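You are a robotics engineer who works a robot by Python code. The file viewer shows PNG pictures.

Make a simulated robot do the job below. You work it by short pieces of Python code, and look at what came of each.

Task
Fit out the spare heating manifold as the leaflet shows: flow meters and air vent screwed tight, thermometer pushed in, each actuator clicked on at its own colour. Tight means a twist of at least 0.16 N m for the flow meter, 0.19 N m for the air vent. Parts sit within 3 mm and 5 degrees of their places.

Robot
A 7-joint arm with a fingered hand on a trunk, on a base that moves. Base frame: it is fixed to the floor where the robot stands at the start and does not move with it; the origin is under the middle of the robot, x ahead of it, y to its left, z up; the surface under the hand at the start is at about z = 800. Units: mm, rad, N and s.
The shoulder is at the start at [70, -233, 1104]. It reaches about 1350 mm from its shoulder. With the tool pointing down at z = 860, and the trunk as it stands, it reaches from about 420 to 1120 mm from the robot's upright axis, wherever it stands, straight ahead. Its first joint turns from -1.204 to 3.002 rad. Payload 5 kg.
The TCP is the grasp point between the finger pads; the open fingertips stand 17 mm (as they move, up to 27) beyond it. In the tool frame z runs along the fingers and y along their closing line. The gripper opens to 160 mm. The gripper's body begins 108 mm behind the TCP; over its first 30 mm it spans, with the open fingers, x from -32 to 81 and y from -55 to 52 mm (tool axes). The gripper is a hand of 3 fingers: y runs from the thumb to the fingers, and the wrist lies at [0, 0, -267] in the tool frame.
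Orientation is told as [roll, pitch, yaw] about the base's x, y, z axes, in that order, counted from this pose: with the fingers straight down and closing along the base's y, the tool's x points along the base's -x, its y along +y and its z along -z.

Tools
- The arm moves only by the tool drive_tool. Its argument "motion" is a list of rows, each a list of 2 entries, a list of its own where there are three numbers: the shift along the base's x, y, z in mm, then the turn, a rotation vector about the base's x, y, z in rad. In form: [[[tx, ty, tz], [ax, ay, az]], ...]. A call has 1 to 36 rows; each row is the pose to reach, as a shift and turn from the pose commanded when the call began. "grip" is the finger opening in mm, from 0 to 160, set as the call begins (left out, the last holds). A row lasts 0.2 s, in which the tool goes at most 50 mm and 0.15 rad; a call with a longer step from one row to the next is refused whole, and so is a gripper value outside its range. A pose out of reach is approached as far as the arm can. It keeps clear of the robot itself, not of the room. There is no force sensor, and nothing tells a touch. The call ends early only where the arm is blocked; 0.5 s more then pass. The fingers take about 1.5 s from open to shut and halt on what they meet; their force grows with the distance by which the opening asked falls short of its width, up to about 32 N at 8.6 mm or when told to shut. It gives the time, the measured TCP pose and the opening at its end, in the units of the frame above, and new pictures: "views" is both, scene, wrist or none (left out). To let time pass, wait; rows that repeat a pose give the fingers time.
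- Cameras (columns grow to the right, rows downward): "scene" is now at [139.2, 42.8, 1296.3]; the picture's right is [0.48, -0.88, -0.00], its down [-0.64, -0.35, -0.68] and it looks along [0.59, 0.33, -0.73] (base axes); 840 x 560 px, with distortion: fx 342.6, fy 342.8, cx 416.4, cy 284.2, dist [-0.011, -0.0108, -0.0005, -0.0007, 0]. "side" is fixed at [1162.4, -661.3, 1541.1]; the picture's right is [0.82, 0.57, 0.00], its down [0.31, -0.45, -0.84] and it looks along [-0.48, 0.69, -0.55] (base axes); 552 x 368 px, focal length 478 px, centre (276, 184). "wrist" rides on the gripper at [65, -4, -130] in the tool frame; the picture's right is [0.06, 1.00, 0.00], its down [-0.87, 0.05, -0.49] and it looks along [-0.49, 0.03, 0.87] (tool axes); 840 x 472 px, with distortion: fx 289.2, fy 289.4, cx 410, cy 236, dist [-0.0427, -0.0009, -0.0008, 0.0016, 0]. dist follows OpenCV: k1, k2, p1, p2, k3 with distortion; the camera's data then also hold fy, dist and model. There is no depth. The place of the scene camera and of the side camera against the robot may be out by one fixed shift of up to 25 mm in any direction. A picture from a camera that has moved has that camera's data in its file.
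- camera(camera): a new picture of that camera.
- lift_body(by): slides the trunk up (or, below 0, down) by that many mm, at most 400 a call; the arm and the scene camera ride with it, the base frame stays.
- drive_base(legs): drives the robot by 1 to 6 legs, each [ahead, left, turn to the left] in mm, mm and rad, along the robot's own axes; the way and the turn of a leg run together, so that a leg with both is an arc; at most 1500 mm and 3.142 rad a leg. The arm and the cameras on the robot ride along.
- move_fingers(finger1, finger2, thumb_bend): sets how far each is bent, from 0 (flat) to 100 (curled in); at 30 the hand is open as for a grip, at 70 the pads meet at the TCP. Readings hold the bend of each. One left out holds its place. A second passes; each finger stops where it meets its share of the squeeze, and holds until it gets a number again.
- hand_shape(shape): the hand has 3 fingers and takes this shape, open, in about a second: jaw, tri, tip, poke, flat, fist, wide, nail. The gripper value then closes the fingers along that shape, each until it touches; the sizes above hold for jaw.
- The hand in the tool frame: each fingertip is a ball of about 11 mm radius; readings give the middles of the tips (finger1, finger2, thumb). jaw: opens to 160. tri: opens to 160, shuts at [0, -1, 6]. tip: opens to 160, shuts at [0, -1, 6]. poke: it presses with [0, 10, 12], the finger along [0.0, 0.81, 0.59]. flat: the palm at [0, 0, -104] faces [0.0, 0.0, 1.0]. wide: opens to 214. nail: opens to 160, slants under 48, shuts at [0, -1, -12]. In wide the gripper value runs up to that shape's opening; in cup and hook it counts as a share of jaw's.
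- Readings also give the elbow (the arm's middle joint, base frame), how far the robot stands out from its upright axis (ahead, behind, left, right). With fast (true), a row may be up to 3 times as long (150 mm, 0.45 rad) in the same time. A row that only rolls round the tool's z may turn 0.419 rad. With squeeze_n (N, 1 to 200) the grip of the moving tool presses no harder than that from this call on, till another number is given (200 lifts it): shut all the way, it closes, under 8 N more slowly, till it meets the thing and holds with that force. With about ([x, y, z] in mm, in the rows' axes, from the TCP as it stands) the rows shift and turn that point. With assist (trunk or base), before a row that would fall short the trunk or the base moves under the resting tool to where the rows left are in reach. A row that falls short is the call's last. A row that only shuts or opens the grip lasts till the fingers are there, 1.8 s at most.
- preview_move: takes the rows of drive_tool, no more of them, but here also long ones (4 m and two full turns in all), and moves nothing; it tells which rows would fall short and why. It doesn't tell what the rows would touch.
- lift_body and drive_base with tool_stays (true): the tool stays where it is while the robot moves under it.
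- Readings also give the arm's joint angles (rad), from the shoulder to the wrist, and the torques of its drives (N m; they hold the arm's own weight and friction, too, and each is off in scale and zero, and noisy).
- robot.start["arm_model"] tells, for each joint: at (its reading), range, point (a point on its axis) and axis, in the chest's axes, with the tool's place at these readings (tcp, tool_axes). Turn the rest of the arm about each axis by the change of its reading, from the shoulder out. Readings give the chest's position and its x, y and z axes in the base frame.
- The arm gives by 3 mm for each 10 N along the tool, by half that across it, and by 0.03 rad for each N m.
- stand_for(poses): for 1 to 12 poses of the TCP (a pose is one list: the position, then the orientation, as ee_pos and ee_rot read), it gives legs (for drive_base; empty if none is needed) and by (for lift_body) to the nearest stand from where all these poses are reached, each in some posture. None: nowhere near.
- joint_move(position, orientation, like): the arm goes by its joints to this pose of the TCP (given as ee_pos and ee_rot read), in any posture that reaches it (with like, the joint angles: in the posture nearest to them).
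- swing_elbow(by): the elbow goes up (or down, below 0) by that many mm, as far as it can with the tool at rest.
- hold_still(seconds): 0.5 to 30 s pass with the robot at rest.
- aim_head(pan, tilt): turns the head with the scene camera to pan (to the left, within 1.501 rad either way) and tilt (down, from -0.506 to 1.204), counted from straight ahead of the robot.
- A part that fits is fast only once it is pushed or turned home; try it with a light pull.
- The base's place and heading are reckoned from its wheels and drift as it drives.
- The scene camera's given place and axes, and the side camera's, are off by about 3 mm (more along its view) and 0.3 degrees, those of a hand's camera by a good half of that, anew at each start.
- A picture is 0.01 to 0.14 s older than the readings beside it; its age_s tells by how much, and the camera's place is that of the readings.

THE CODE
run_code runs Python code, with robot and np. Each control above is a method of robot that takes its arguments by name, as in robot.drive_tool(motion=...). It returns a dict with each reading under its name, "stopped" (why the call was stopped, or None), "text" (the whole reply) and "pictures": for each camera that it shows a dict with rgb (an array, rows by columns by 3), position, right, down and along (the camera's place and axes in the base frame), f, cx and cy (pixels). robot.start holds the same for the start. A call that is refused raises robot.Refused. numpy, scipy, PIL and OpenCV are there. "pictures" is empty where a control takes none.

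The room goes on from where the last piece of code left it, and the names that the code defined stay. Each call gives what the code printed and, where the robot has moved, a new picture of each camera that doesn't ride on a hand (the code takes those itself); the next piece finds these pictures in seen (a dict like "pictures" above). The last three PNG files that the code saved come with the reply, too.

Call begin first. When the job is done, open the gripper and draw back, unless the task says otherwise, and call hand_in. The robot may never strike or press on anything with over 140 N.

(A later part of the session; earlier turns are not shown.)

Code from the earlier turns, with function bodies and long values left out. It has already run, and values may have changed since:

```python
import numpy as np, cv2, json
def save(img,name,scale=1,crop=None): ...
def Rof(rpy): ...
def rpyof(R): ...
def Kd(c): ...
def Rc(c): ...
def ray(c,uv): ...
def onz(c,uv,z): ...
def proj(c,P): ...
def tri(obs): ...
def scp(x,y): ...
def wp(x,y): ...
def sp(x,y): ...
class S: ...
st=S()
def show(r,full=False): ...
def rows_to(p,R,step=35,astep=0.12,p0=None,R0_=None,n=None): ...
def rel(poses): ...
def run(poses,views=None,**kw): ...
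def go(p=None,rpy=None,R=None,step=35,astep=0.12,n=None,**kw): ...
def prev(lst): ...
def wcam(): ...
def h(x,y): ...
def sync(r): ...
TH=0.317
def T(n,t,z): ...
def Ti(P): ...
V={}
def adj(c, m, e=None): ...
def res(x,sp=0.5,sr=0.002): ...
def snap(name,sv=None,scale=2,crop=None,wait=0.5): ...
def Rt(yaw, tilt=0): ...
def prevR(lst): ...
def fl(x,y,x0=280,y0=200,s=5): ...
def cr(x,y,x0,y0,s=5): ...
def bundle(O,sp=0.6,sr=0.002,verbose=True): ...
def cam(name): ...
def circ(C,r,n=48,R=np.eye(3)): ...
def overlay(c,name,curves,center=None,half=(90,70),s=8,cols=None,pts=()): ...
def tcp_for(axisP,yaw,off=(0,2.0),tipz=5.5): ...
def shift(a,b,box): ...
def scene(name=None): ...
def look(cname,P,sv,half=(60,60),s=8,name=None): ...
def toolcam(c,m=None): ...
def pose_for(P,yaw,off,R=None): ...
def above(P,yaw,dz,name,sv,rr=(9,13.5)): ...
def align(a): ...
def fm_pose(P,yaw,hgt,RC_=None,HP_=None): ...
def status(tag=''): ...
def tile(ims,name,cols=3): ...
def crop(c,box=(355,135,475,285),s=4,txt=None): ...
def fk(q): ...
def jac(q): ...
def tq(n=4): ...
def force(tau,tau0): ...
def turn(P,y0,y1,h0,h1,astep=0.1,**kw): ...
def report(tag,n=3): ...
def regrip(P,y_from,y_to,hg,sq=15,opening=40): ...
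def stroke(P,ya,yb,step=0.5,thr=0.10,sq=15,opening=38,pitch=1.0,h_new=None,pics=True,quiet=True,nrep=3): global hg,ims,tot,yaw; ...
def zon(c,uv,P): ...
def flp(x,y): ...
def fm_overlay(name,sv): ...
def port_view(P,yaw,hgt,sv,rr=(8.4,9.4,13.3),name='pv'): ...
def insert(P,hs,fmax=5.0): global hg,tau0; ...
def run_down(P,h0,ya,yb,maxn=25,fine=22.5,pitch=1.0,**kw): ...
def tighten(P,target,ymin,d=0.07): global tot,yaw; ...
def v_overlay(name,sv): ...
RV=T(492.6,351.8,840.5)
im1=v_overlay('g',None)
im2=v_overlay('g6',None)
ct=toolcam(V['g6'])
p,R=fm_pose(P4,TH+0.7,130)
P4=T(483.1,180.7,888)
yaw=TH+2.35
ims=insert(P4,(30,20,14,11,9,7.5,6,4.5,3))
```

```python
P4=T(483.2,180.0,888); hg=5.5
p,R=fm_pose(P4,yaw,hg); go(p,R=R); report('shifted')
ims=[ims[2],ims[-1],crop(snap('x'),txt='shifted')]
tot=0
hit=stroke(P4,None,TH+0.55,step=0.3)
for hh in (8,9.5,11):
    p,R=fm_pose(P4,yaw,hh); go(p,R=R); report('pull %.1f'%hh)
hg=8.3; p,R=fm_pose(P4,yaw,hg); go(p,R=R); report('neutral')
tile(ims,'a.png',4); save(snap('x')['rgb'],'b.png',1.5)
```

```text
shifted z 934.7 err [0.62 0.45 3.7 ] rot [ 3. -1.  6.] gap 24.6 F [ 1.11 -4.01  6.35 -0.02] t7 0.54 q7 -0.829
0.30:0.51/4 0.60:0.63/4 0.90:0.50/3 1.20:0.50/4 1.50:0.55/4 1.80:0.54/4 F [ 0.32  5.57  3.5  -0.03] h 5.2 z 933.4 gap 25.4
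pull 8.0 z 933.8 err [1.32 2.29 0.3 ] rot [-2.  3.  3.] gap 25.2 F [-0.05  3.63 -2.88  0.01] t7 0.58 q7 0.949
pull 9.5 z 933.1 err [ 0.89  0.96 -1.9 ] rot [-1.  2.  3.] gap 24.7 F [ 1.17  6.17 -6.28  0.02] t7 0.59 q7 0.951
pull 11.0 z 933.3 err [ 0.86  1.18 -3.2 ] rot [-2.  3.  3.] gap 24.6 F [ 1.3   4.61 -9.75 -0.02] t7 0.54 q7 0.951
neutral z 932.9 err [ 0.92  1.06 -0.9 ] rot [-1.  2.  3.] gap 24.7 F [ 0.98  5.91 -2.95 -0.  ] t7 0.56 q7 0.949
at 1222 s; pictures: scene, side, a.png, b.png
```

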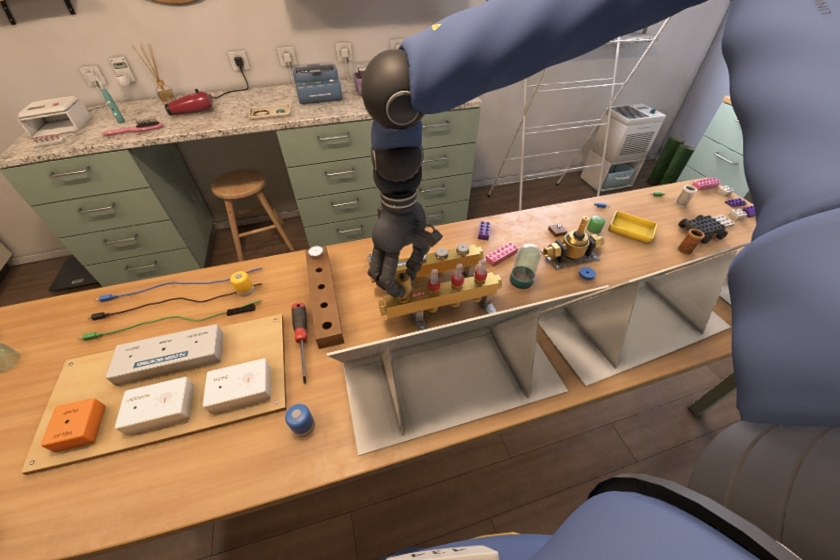

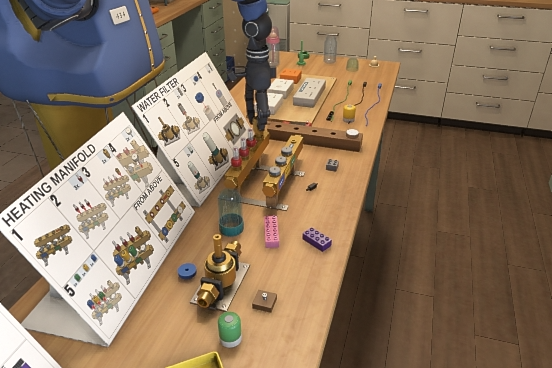

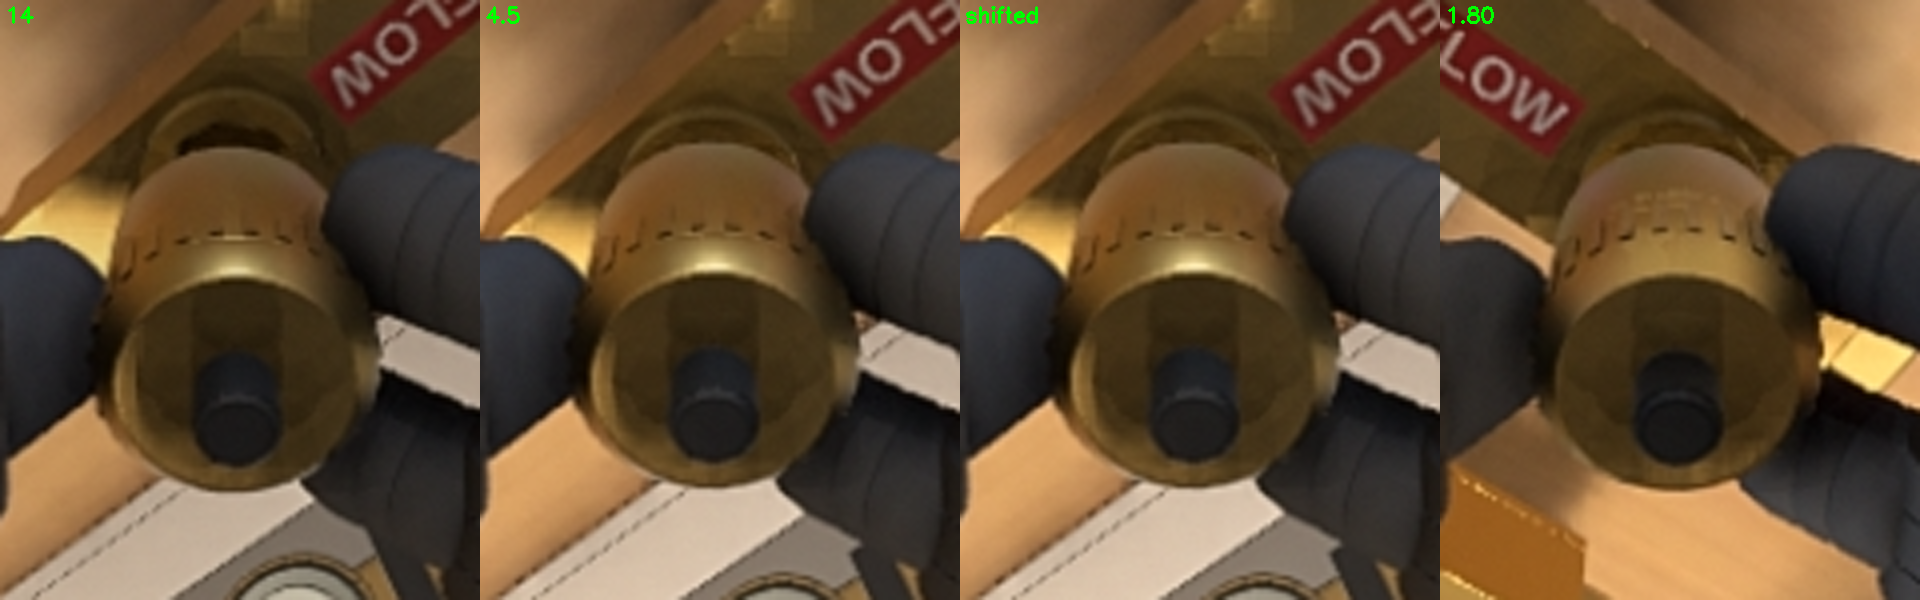

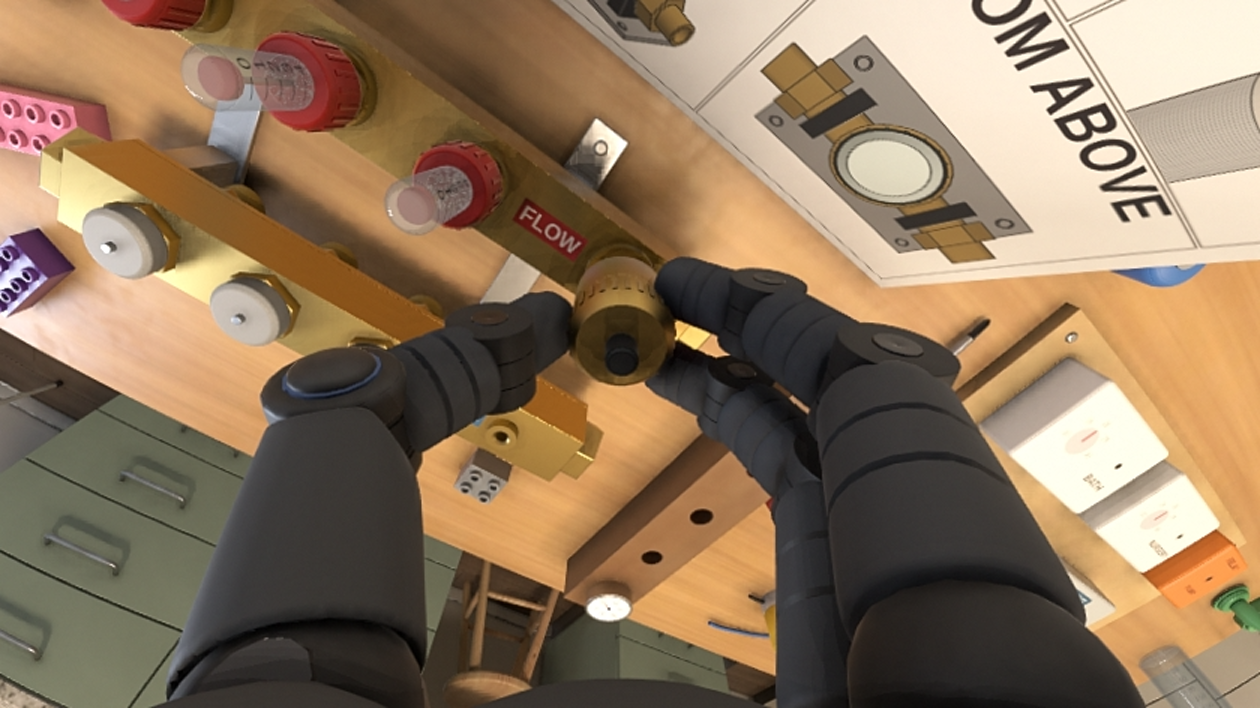

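```python
hg=7.1; p,R=fm_pose(P4,yaw,hg); go(p,R=R); go(grip=46)
HP=np.array([1.4,3.3,37.5]); P4=T(483.2,180.5,888); ims=[]
for i in range(7):
    hit=stroke(P4,TH+2.35,TH+0.55,step=0.3,opening=46,h_new=7.2-1.4*(tot-1.8)/2/np.pi,pitch=1.4,pics=(i%2==0))
    if hit: break
print(hit); tile(ims,'a.png',4)
```

```text
2.10:0.54/-2 2.40:0.57/-2 2.70:0.57/-1 3.00:0.53/-2 3.30:0.50/-1 3.60:0.57/-2 F [ 6.22  2.03 -2.32  0.  ] h 6.8 z 933.2 gap 22.0
3.90:0.54/-2 4.20:0.51/-2 4.50:0.55/-3 4.80:0.51/-2 5.10:0.56/-2 5.40:0.57/-1 F [ 3.22  5.1  -0.82 -0.  ] h 6.4 z 933.3 gap 24.7
5.70:0.59/1 6.00:0.55/2 6.30:0.57/1 6.60:0.50/0 6.90:0.59/2 7.20:0.58/-0 F [ 3.33  4.75 -0.    0.01] h 6.0 z 931.9 gap 25.2
7.50:0.53/2 7.80:0.53/1 8.10:0.54/1 8.40:0.50/0 8.70:0.50/1 9.00:0.52/0 F [ 1.13  7.09  0.47 -0.04] h 5.6 z 930.8 gap 23.3
9.30:0.52/1 9.60:0.57/1 9.90:0.55/0 10.20:0.61/0 10.50:0.53/1 10.80:0.58/-2 F [ 0.77  6.77 -2.18  0.01] h 5.2 z 930.9 gap 23.4
11.10:0.59/1 11.40:0.53/-1 11.70:0.51/-2 12.00:0.57/-2 12.30:0.61/-3 12.60:0.61/-2 F [ 4.02  6.22 -2.15  0.03] h 4.8 z 929.6 gap 25.2
12.90:0.54/-1 13.20:0.57/-1 13.50:0.61/-2 13.80:0.57/1 14.10:0.50/1 14.40:0.54/-1 F [ 0.79  7.79 -0.68 -0.03] h 4.4 z 928.7 gap 25.6
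False
at 1379 s; pictures: scene, side, a.png
```

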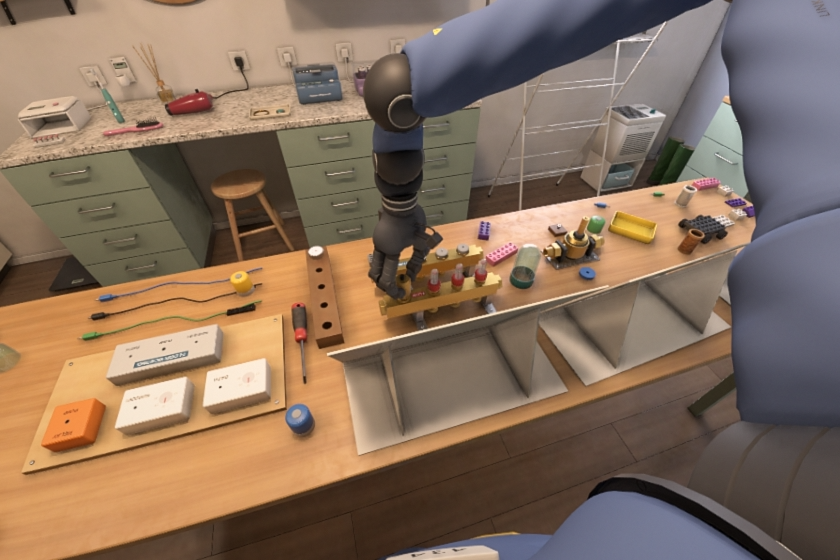

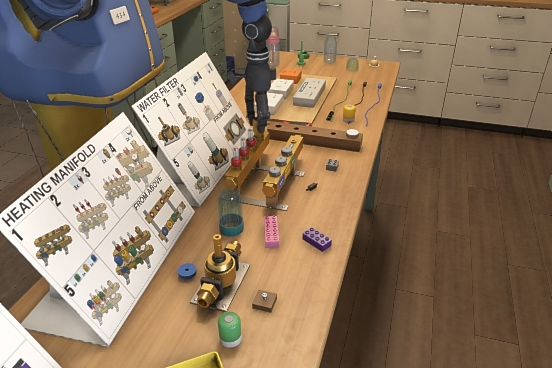

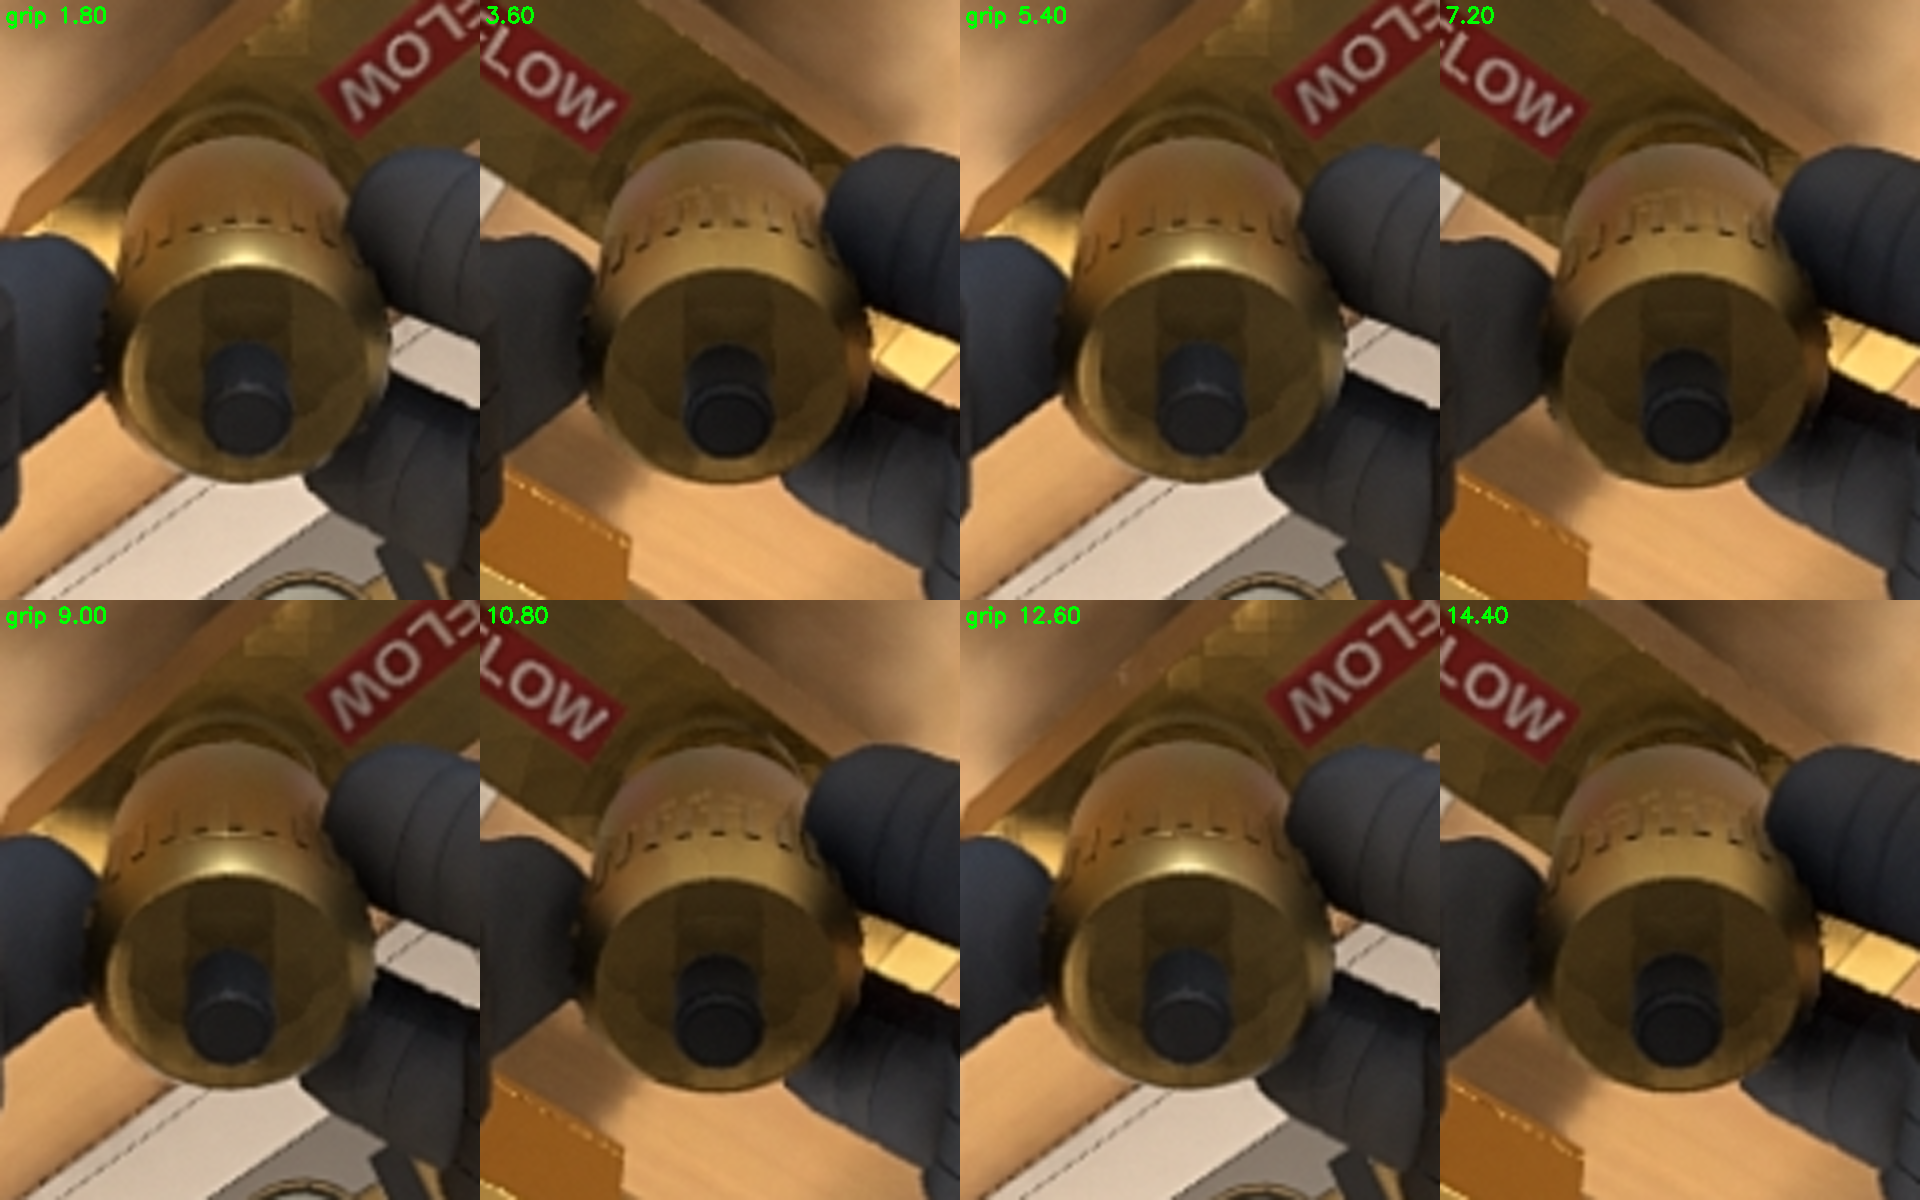

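```python
P4=T(483.5,181.2,888); ims=[]
for i in range(9):
    hit=stroke(P4,TH+2.35,TH+0.55,step=0.26,opening=46,h_new=8.2-1.3*(tot-1.8)/2/np.pi,pitch=1.3,pics=(i%2==0))
    if hit: break
print(hit); tile(ims,'a.png',4)
```

```text
14.66:0.57/-1 14.91:0.54/-1 15.17:0.58/-1 15.43:0.58/-3 15.69:0.53/-2 15.94:0.55/-1 16.20:0.54/-3 F [ 4.39  5.87 -3.33 -0.03] h 5.2 z 929.2 gap 24.5
16.46:0.55/0 16.71:0.51/1 16.97:0.54/1 17.23:0.52/-1 17.49:0.49/1 17.74:0.57/0 18.00:0.49/-0 F [ 3.21  4.8  -0.23 -0.08] h 4.8 z 929.3 gap 24.6
18.26:0.52/-1 18.51:0.55/-2 18.77:0.51/-2 19.03:0.52/-3 19.29:0.63/-1 19.54:0.57/-4 19.80:0.54/-3 F [ 3.72  4.6  -3.09 -0.03] h 4.5 z 929.0 gap 21.5
20.06:0.59/-1 20.31:0.58/-1 20.57:0.52/-1 20.83:0.57/1 21.09:0.49/0 21.34:0.59/0 21.60:0.54/-1 F [ 5.04  4.59 -0.56 -0.02] h 4.1 z 928.8 gap 23.1
21.86:0.50/-2 22.11:0.60/-2 22.37:0.58/-3 22.63:0.55/-3 22.89:0.54/-2 23.14:0.54/-3 23.40:0.52/-2 F [ 5.1   2.58 -2.02 -0.05] h 3.7 z 926.4 gap 23.2
23.66:0.55/-1 23.91:0.57/2 24.17:0.57/-3 24.43:0.51/1 24.69:0.59/1 24.94:0.51/-0 25.20:0.74/0 (again 0.762) F [8.03 2.4  0.02 0.17] h 3.4
True
at 1523 s; pictures: scene, side, a.png
```

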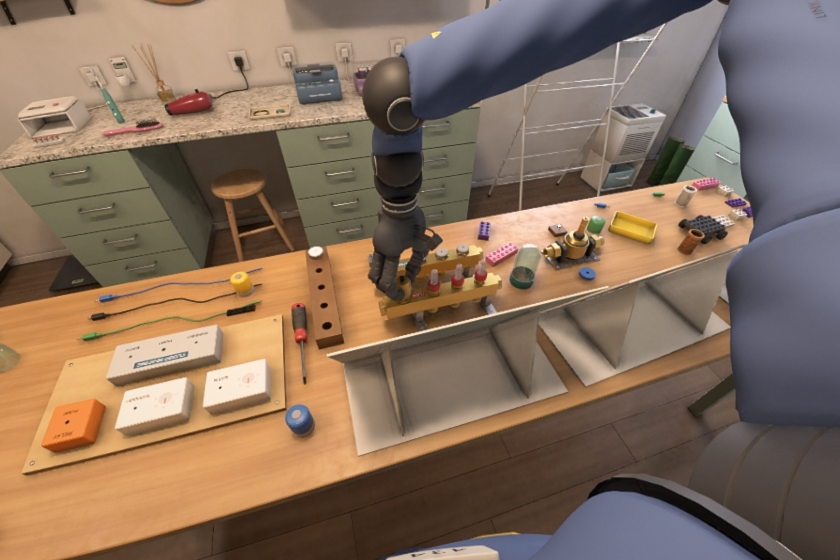

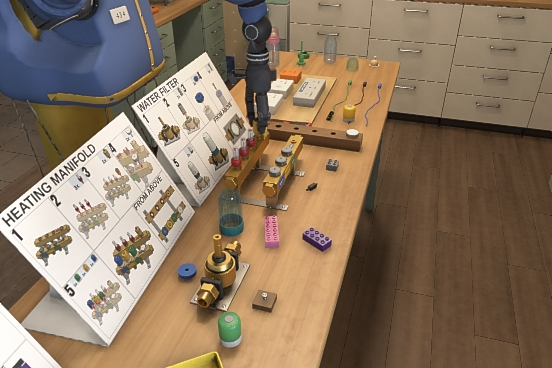

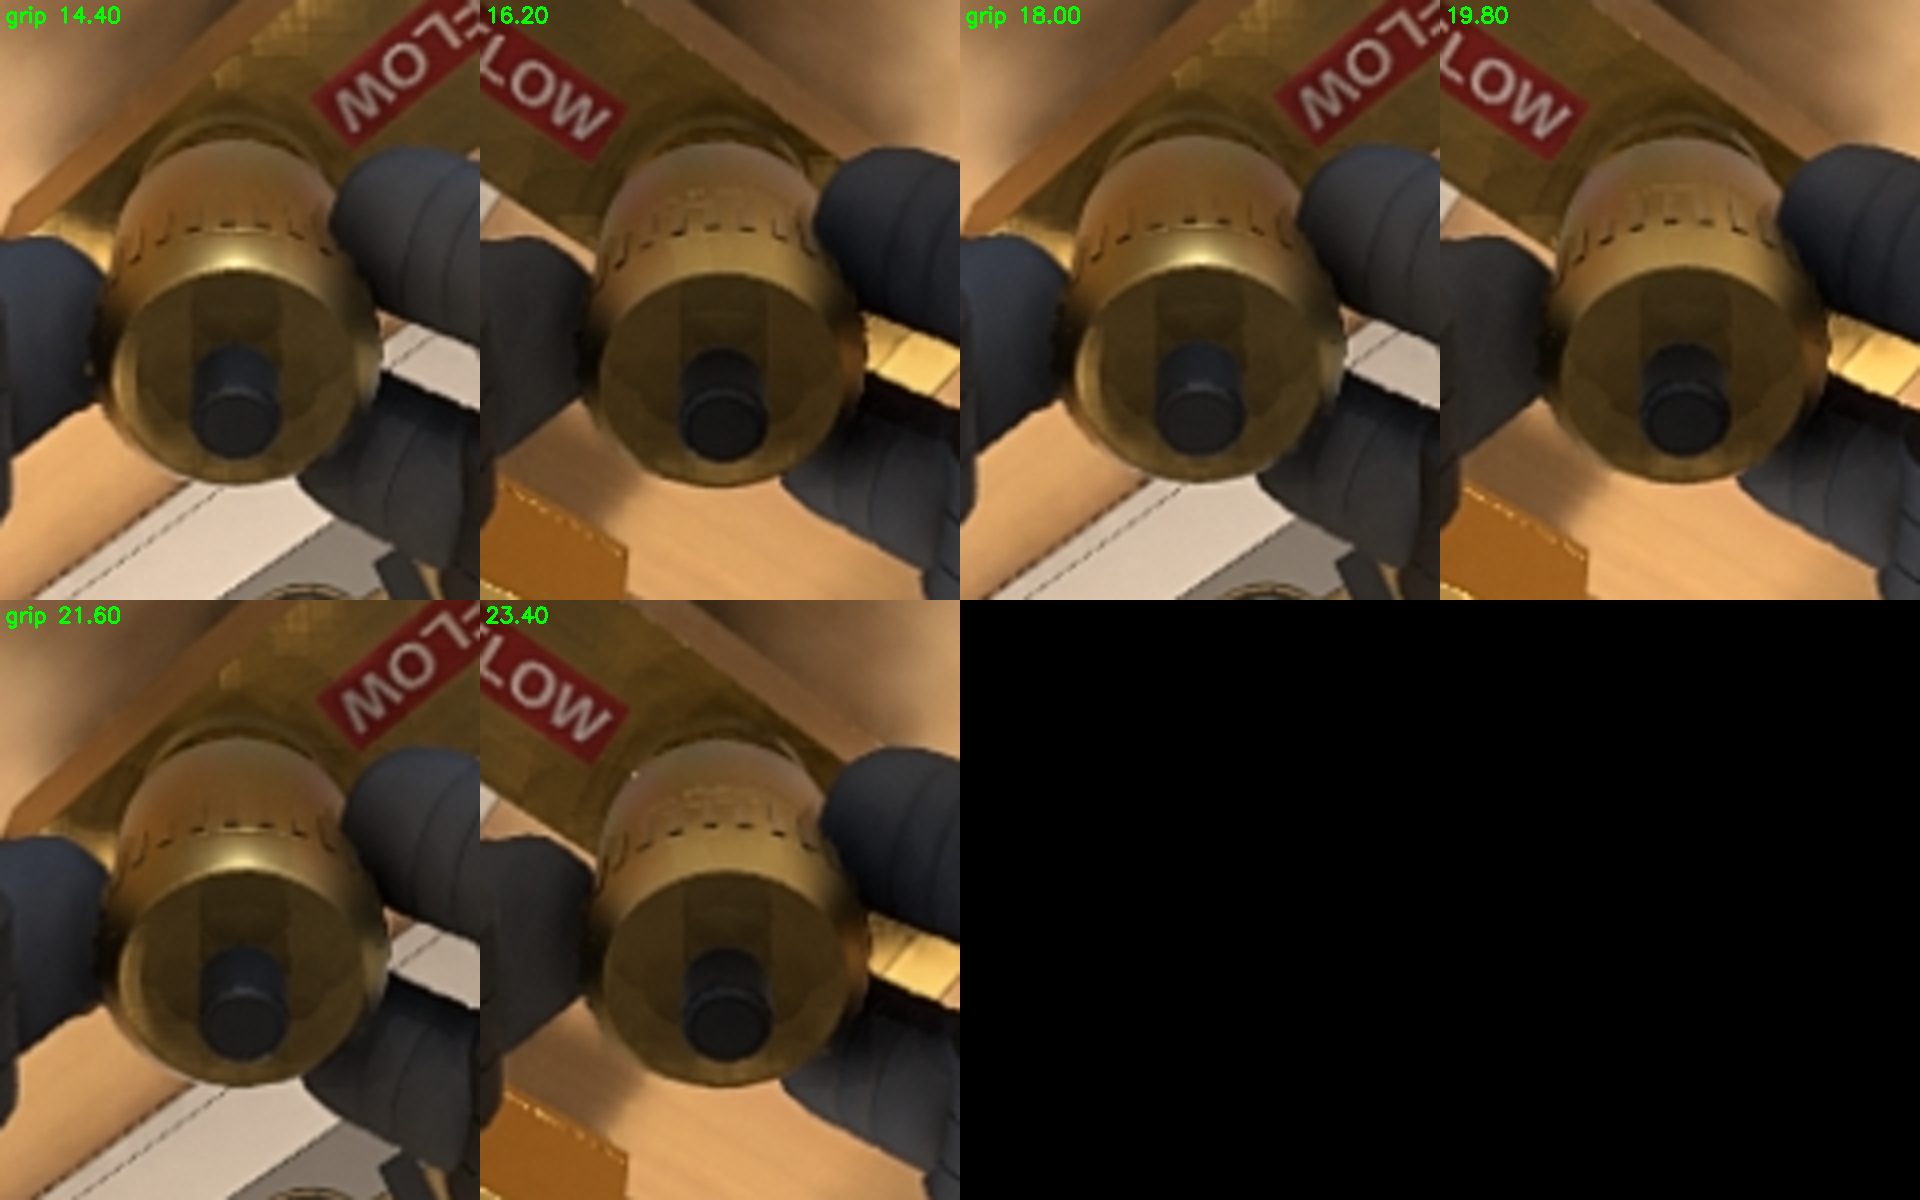

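```python
go(grip=46); errs=[]
for yy in (0.9,1.3,1.7,2.0):
    turn(P4,yaw,TH+yy,hg,hg); yaw=TH+yy; robot.hold_still(seconds=0.5); r=robot.hold_still(seconds=0.5); errs.append(np.array(r['ee_pos'])-st.p)
print([Ti(e) for e in errs],Ti(np.mean(errs,0)))
st.p=st.p+np.mean(errs,0)-T(0.4,0.2,0.7)
P4=T(483.2,180.8,888); hg=2.5
p,R=fm_pose(P4,yaw,hg); go(p,R=R); tau0,_=tq(10); print('free t7',tau0[6]); im=v_overlay(snap('g') and 'g','a.png')
go(grip=0,squeeze_n=15); report('closed',6)
m=tighten(P4,0.32,TH+0.55,d=0.07)
m,_=tq(12); go(grip=46); m0_,_=tq(12); print('twist',m[6]-m0_[6],m0_[6])
```

```text
[array([-0.68, -1.41, -1.86]), array([-0.32,  0.49, -2.36]), array([ 0.35,  0.75, -2.16]), array([ 0.84,  0.3 , -2.06])] [ 0.05  0.03 -2.11]
free t7 0.5450000000000002
a.png origin 334 159 scale 6
closed z 927.2 err [-0.98 -0.29 -0.8 ] rot [2. 1. 2.] gap 24.4 F [-0.47  0.23 -1.75 -0.05] t7 0.50 q7 -0.48
tot 25.20 twist -0.016 F [-0.87 -0.06 -1.11 -0.03]
tot 25.27 twist 0.136 F [-1.13  2.21 -4.83  0.12]
tot 25.34 twist 0.206 F [-1.26  0.23 -2.63  0.19]
tot 25.41 twist 0.248 F [-0.19  2.54 -2.59  0.24]
tot 25.48 twist 0.298 F [-0.62 -0.84 -5.12  0.28]
tot 25.55 twist 0.309 F [-0.06  3.06 -4.94  0.3 ]
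tot 25.62 twist 0.213 F [-1.8  -0.68 -2.21  0.2 ]
tot 25.69 twist 0.245 F [-2.57 -2.18 -2.58  0.23]
tot 25.76 twist 0.315 F [-2.33 -3.45 -3.07  0.3 ]
tot 25.83 twist 0.314 F [-1.86 -2.21 -2.7   0.3 ]
tot 25.90 twist 0.361 F [-2.11 -2.19 -3.04  0.35]
twist 0.3433333333333334 0.5308333333333333
at 1619 s; pictures: scene, side, a.png
```

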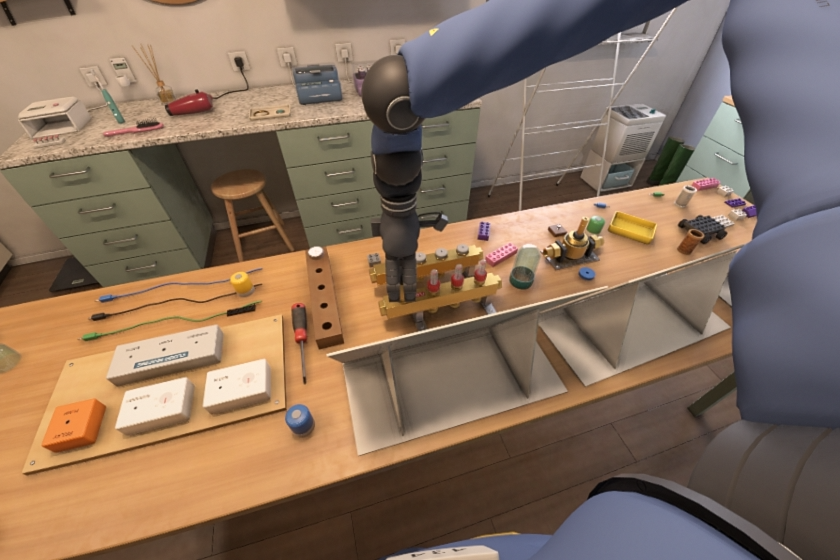

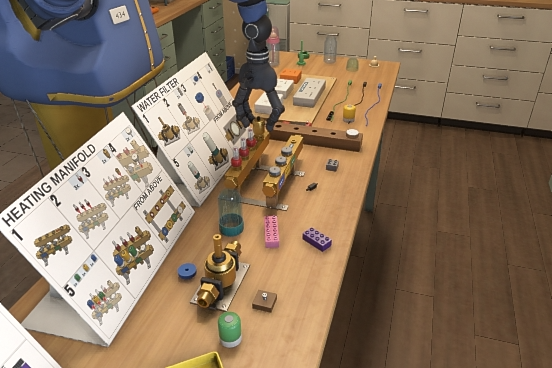

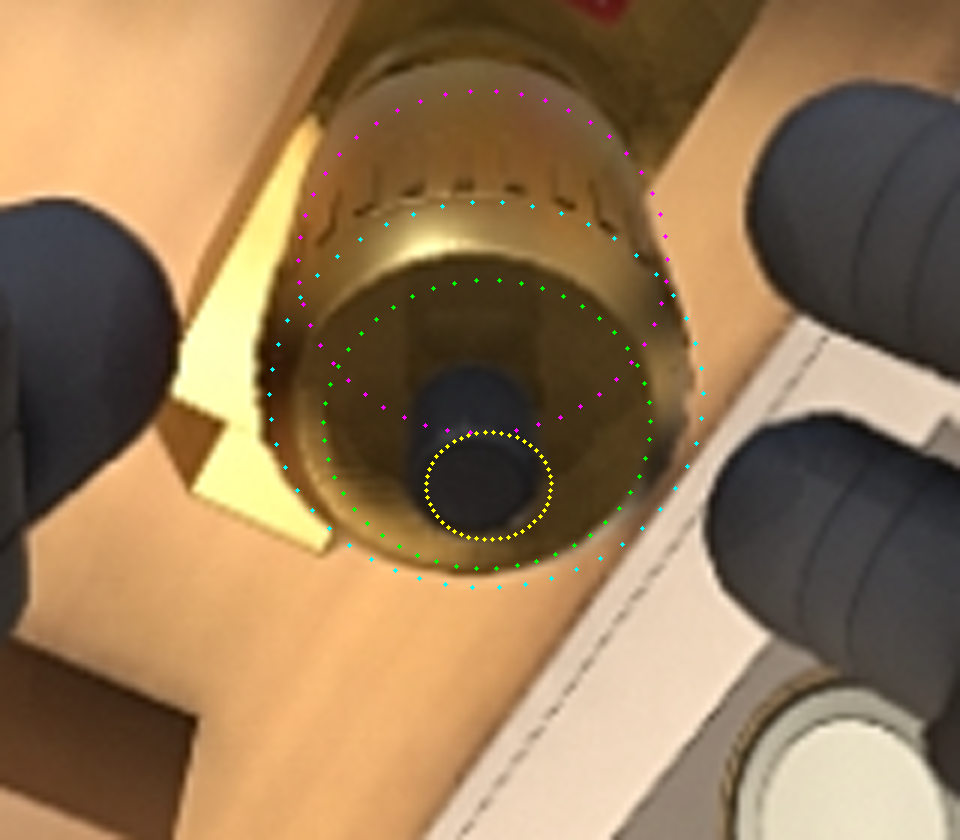

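```python
r=go(st.p+[0,0,90],step=15,grip=56)
RC=np.eye(3); HP=np.array([1.4,2.4,17.8]); RT=T(731.6,349.0,840.5)
p,R=fm_pose(RT,TH,150); r=go(p,R=R); status()
def t_overlay(name,sv,dz=0):
    c=toolcam(V[name]); x,y,z=HP; z=z+dz
    return overlay(c,sv,[circ([x,y,z-14.6],20),circ([x,y,z-2],20),circ([x,y,z-14.6],1.5,12)],half=(80,70),s=6)
p,R=fm_pose(RT,TH,30); r=go(p,R=R,step=20); snap('g0'); status(); im1=t_overlay('g0',None,30)
p,R=fm_pose(RT,TH,8); r=go(p,R=R,step=6,grip=50); snap('g'); status(); im2=t_overlay('g',None,8)
tile([im1,im2],'a.png',2)
```

```text
err [-0.71  0.53  0.5 ] rot err [-2.  3. 11.] z 1008.8 gap 55.9 tq [49.98, -4.76, 18.0, -11.82, 0.05, -0.35, 0.57]
 err [-0.51 -0.48 -0.4 ] rot err [-2.  3. 11.] z 887.9 gap 55.9 tq [52.82, -5.75, 17.25, -9.5, 0.26, -0.34, 0.55]
 err [ 0.18 -0.92  0.9 ] rot err [-2.  3. 11.] z 867.2 gap 50.2 tq [52.27, -6.92, 17.61, -9.22, 0.12, -0.15, 0.48]
at 1629 s; pictures: scene, side, a.png
```

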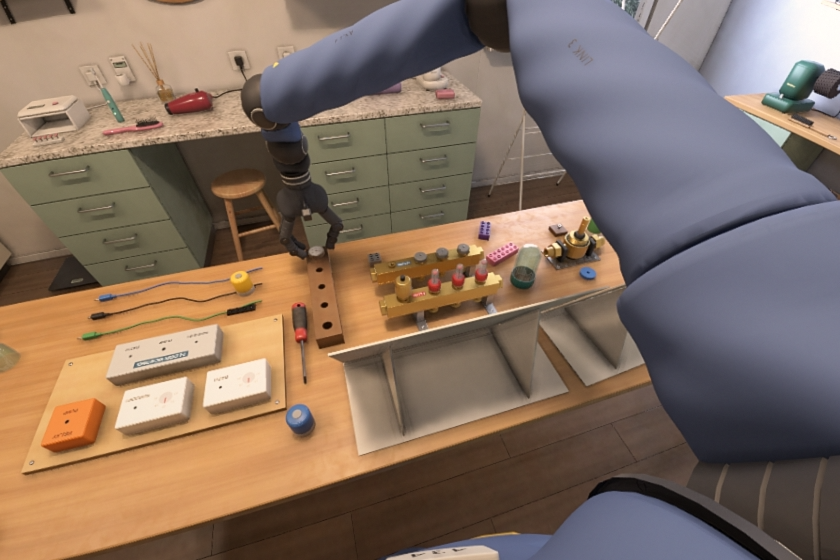

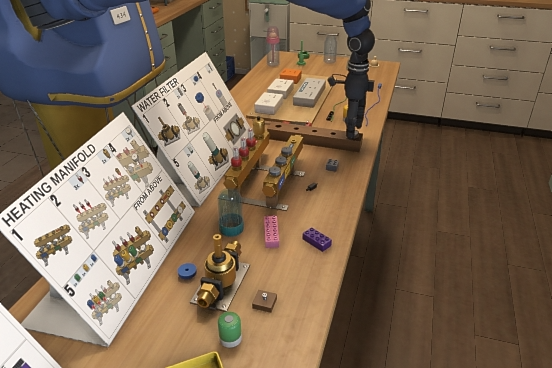

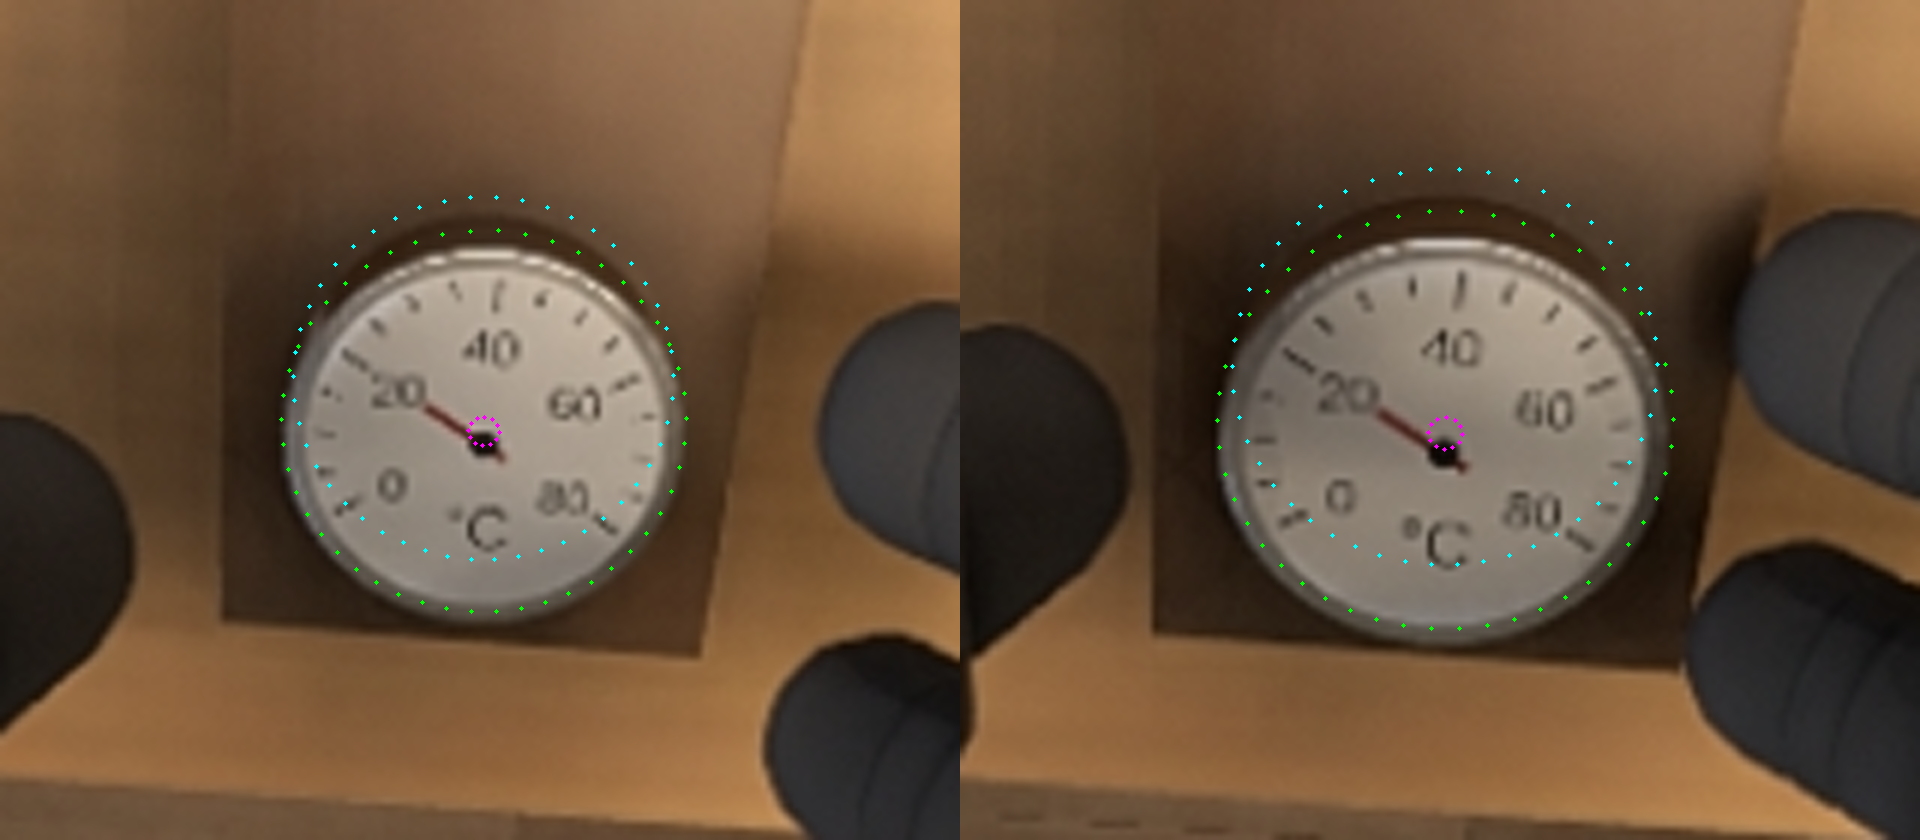

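```python
RT=T(733.1,348.9,840.5)
p,R=fm_pose(RT,TH,3); r=go(p,R=R,step=3); tau0,_=tq(5)
p,R=fm_pose(RT,TH,-1); r=go(p,R=R,step=2); report('low'); snap('g'); im1=t_overlay('g',None,-1)
go(grip=0,squeeze_n=12); report('closed'); snap('g'); im2=t_overlay('g',None,-1); print(V['g']['tips'])
go(st.p+[0,0,6],step=2); report('lift6'); snap('g'); im3=t_overlay('g',None,-1)
tile([im1,im2,im3],'a.png',2)
```

```text
low z 858.0 err [-0.02 -1.04  0.7 ] rot [-2.  3. 11.] gap 50.2 F [-0.04  0.03  0.59 -0.  ] t7 0.50 q7 1.223
closed z 858.0 err [-0.02 -1.04  0.7 ] rot [-2.  3. 11.] gap 31.2 F [ 0.05 -0.16  0.16 -0.01] t7 0.49 q7 1.223
[[15.4, 26.8, 6.6], [-15.1, 24.6, 6.5], [-0.1, -26.3, 4.2]]
lift6 z 863.2 err [ 0.39 -1.07 -0.1 ] rot [-2.  3. 11.] gap 31.1 F [ 0.06 -0.04  0.34 -0.  ] t7 0.51 q7 1.223
at 1641 s; pictures: scene, side, a.png
```

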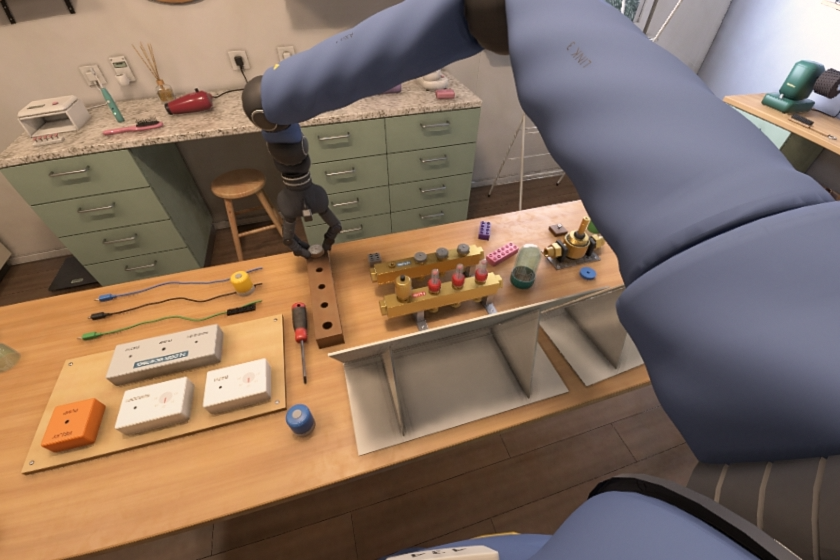

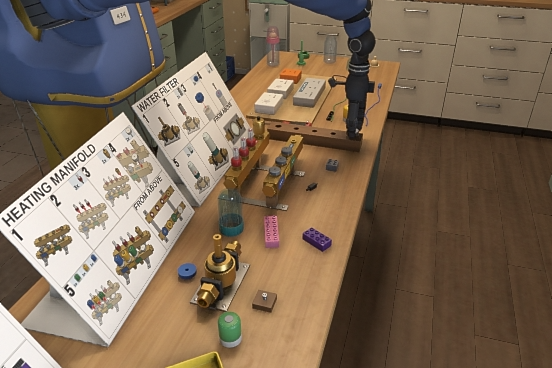

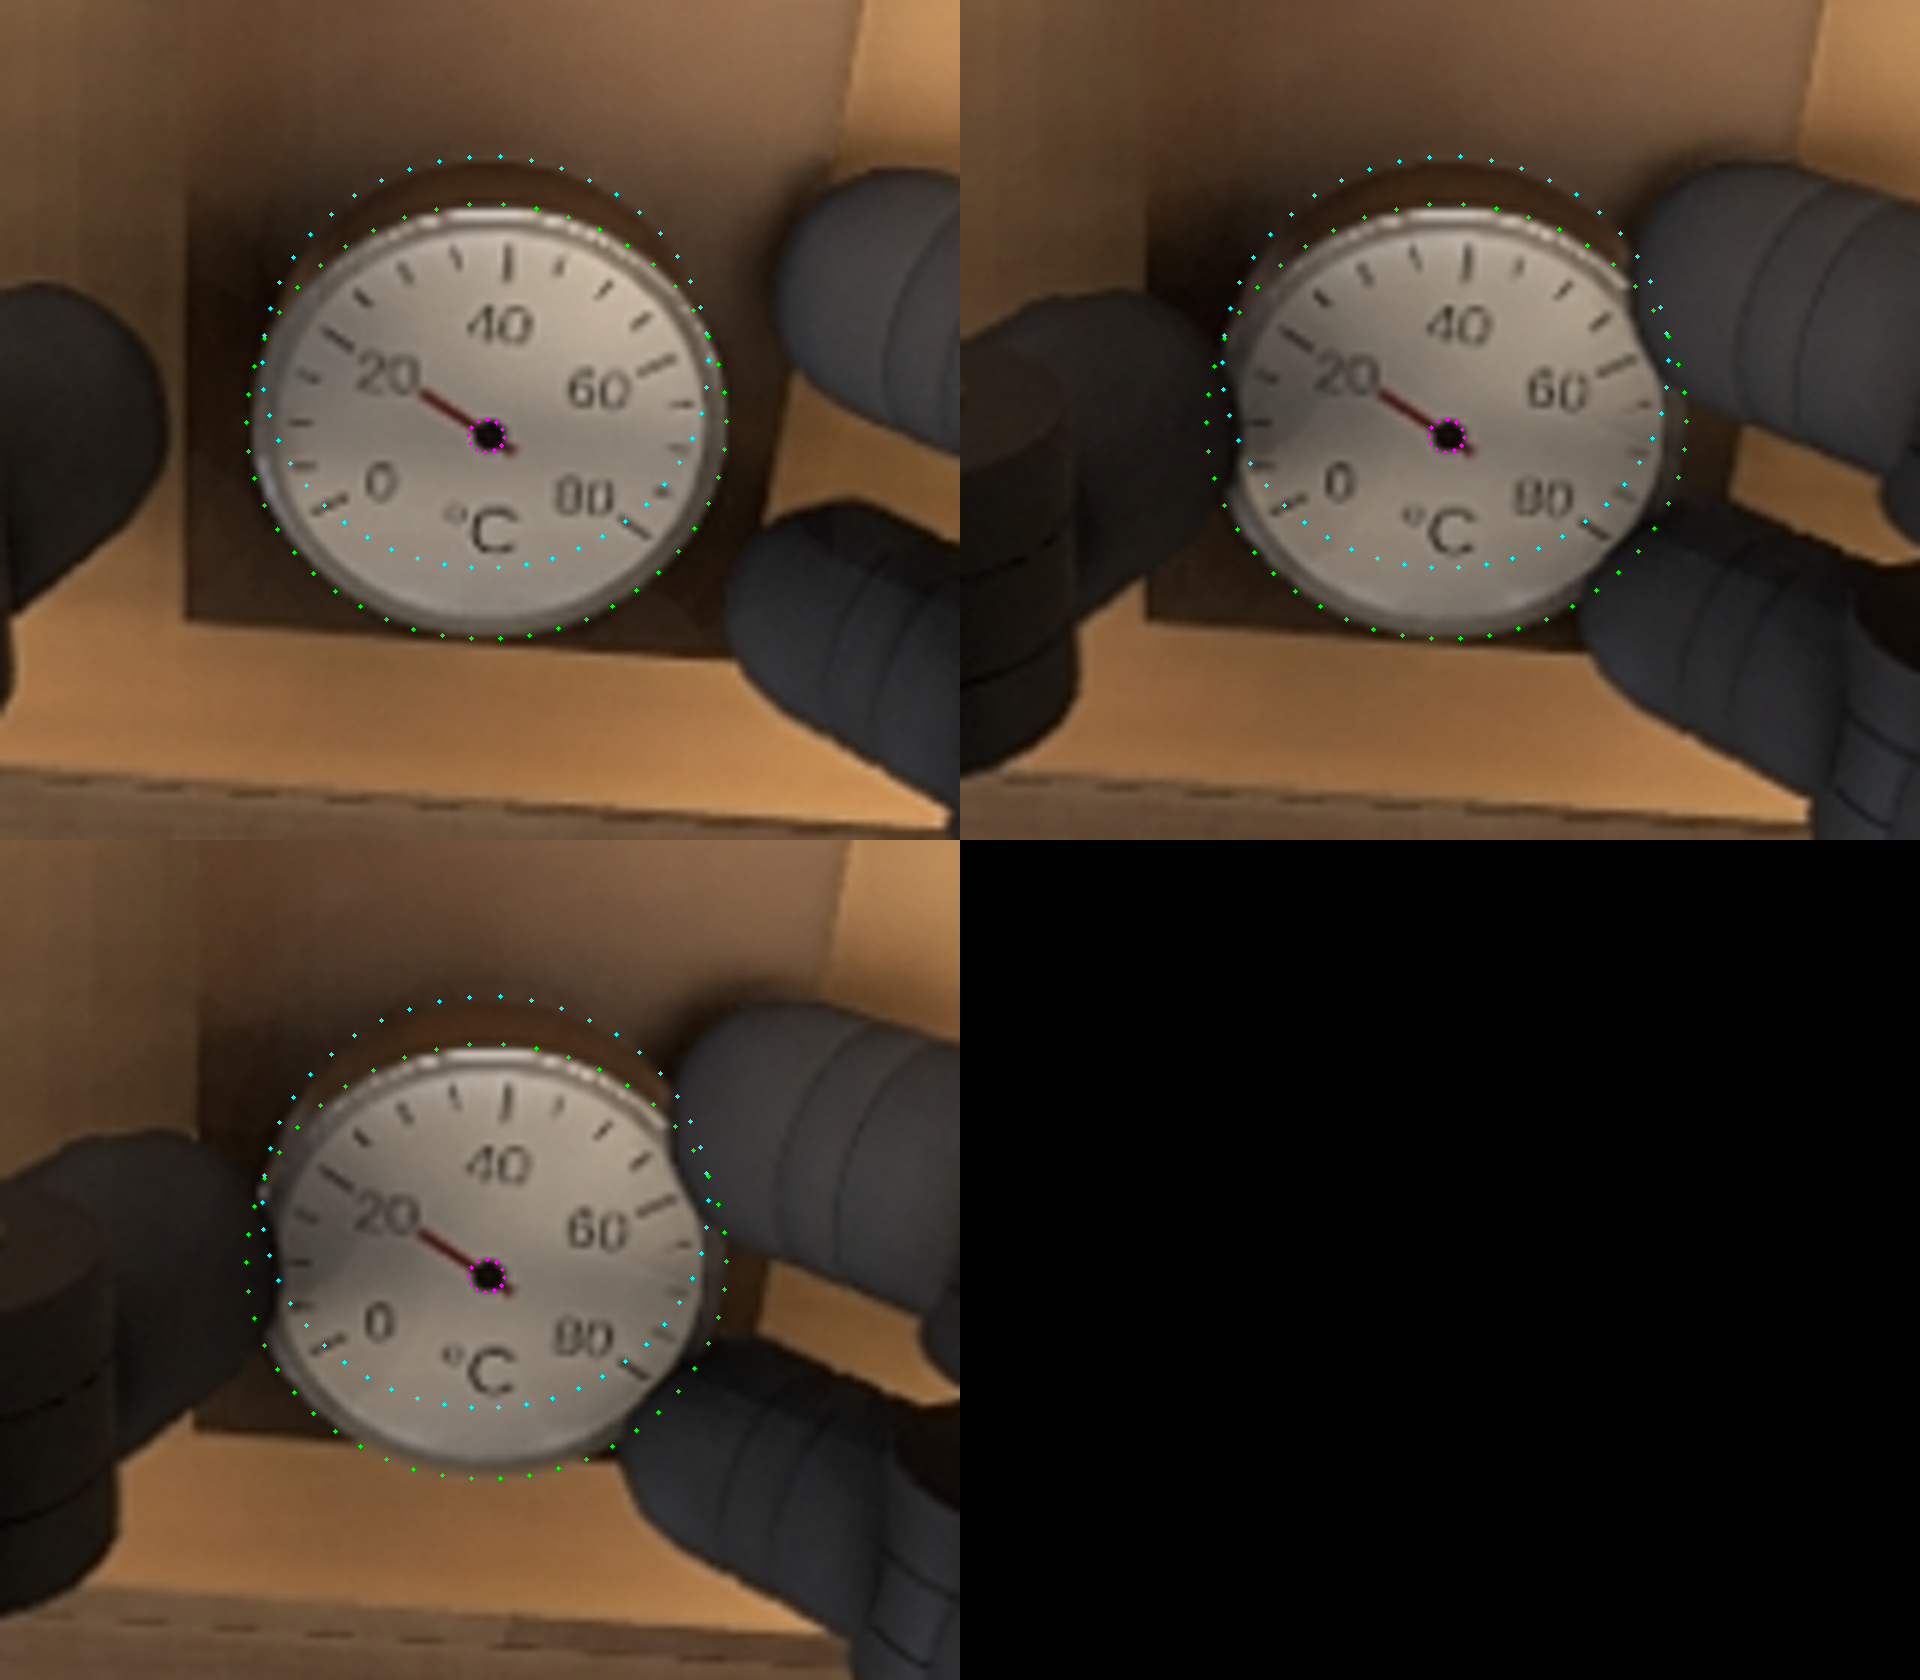

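```python
HP=np.array([1.4,2.4,16.8])
go(st.p+[0,0,36],step=4); snap('g'); status(); im1=t_overlay('g',None)
go(st.p+[0,0,50],step=10); snap('th_up'); status(); 
im2=overlay(toolcam(V['th_up']),None,[circ([1.4,2.4,16.8+92],4),circ([1.4,2.4,2.2],1.5,12)],center=(412,195),half=(80,70),s=6)
tile([im1,im2],'a.png',2)
go(st.p+[0,0,80],step=20)
r=go(T(600,300,1150)); r=go(T(350,250,1300)); 
robot.aim_head(pan=-0.2,tilt=0.45); snap('t_h0'); look('scene',st.p+[0,0,-15],'b.png',name='st0',half=(60,50),s=10)
r=go(rpy=[0,0,TH+np.pi/2]); snap('t_h90'); look('scene',st.p+[0,0,-15],'c.png',name='st90',half=(60,50),s=10)
```

```text
err [-0.24 -0.12 -0.7 ] rot err [-2.  3. 11.] z 898.6 gap 0.0 tq [51.54, -6.49, 17.14, -8.77, 0.17, -0.15, 0.55]
 err [ 0.11 -0.34  0.4 ] rot err [-4.  5. 11.] z 949.7 gap 0.0 tq [51.38, -6.43, 17.62, -9.87, 0.25, -0.2, 0.54]
b.png origin 348 269 scale 10 dist 377.7742395945114
c.png origin 348 269 scale 10 dist 378.364835621882
at 1658 s; pictures: scene, side, a.png, b.png, c.png
```

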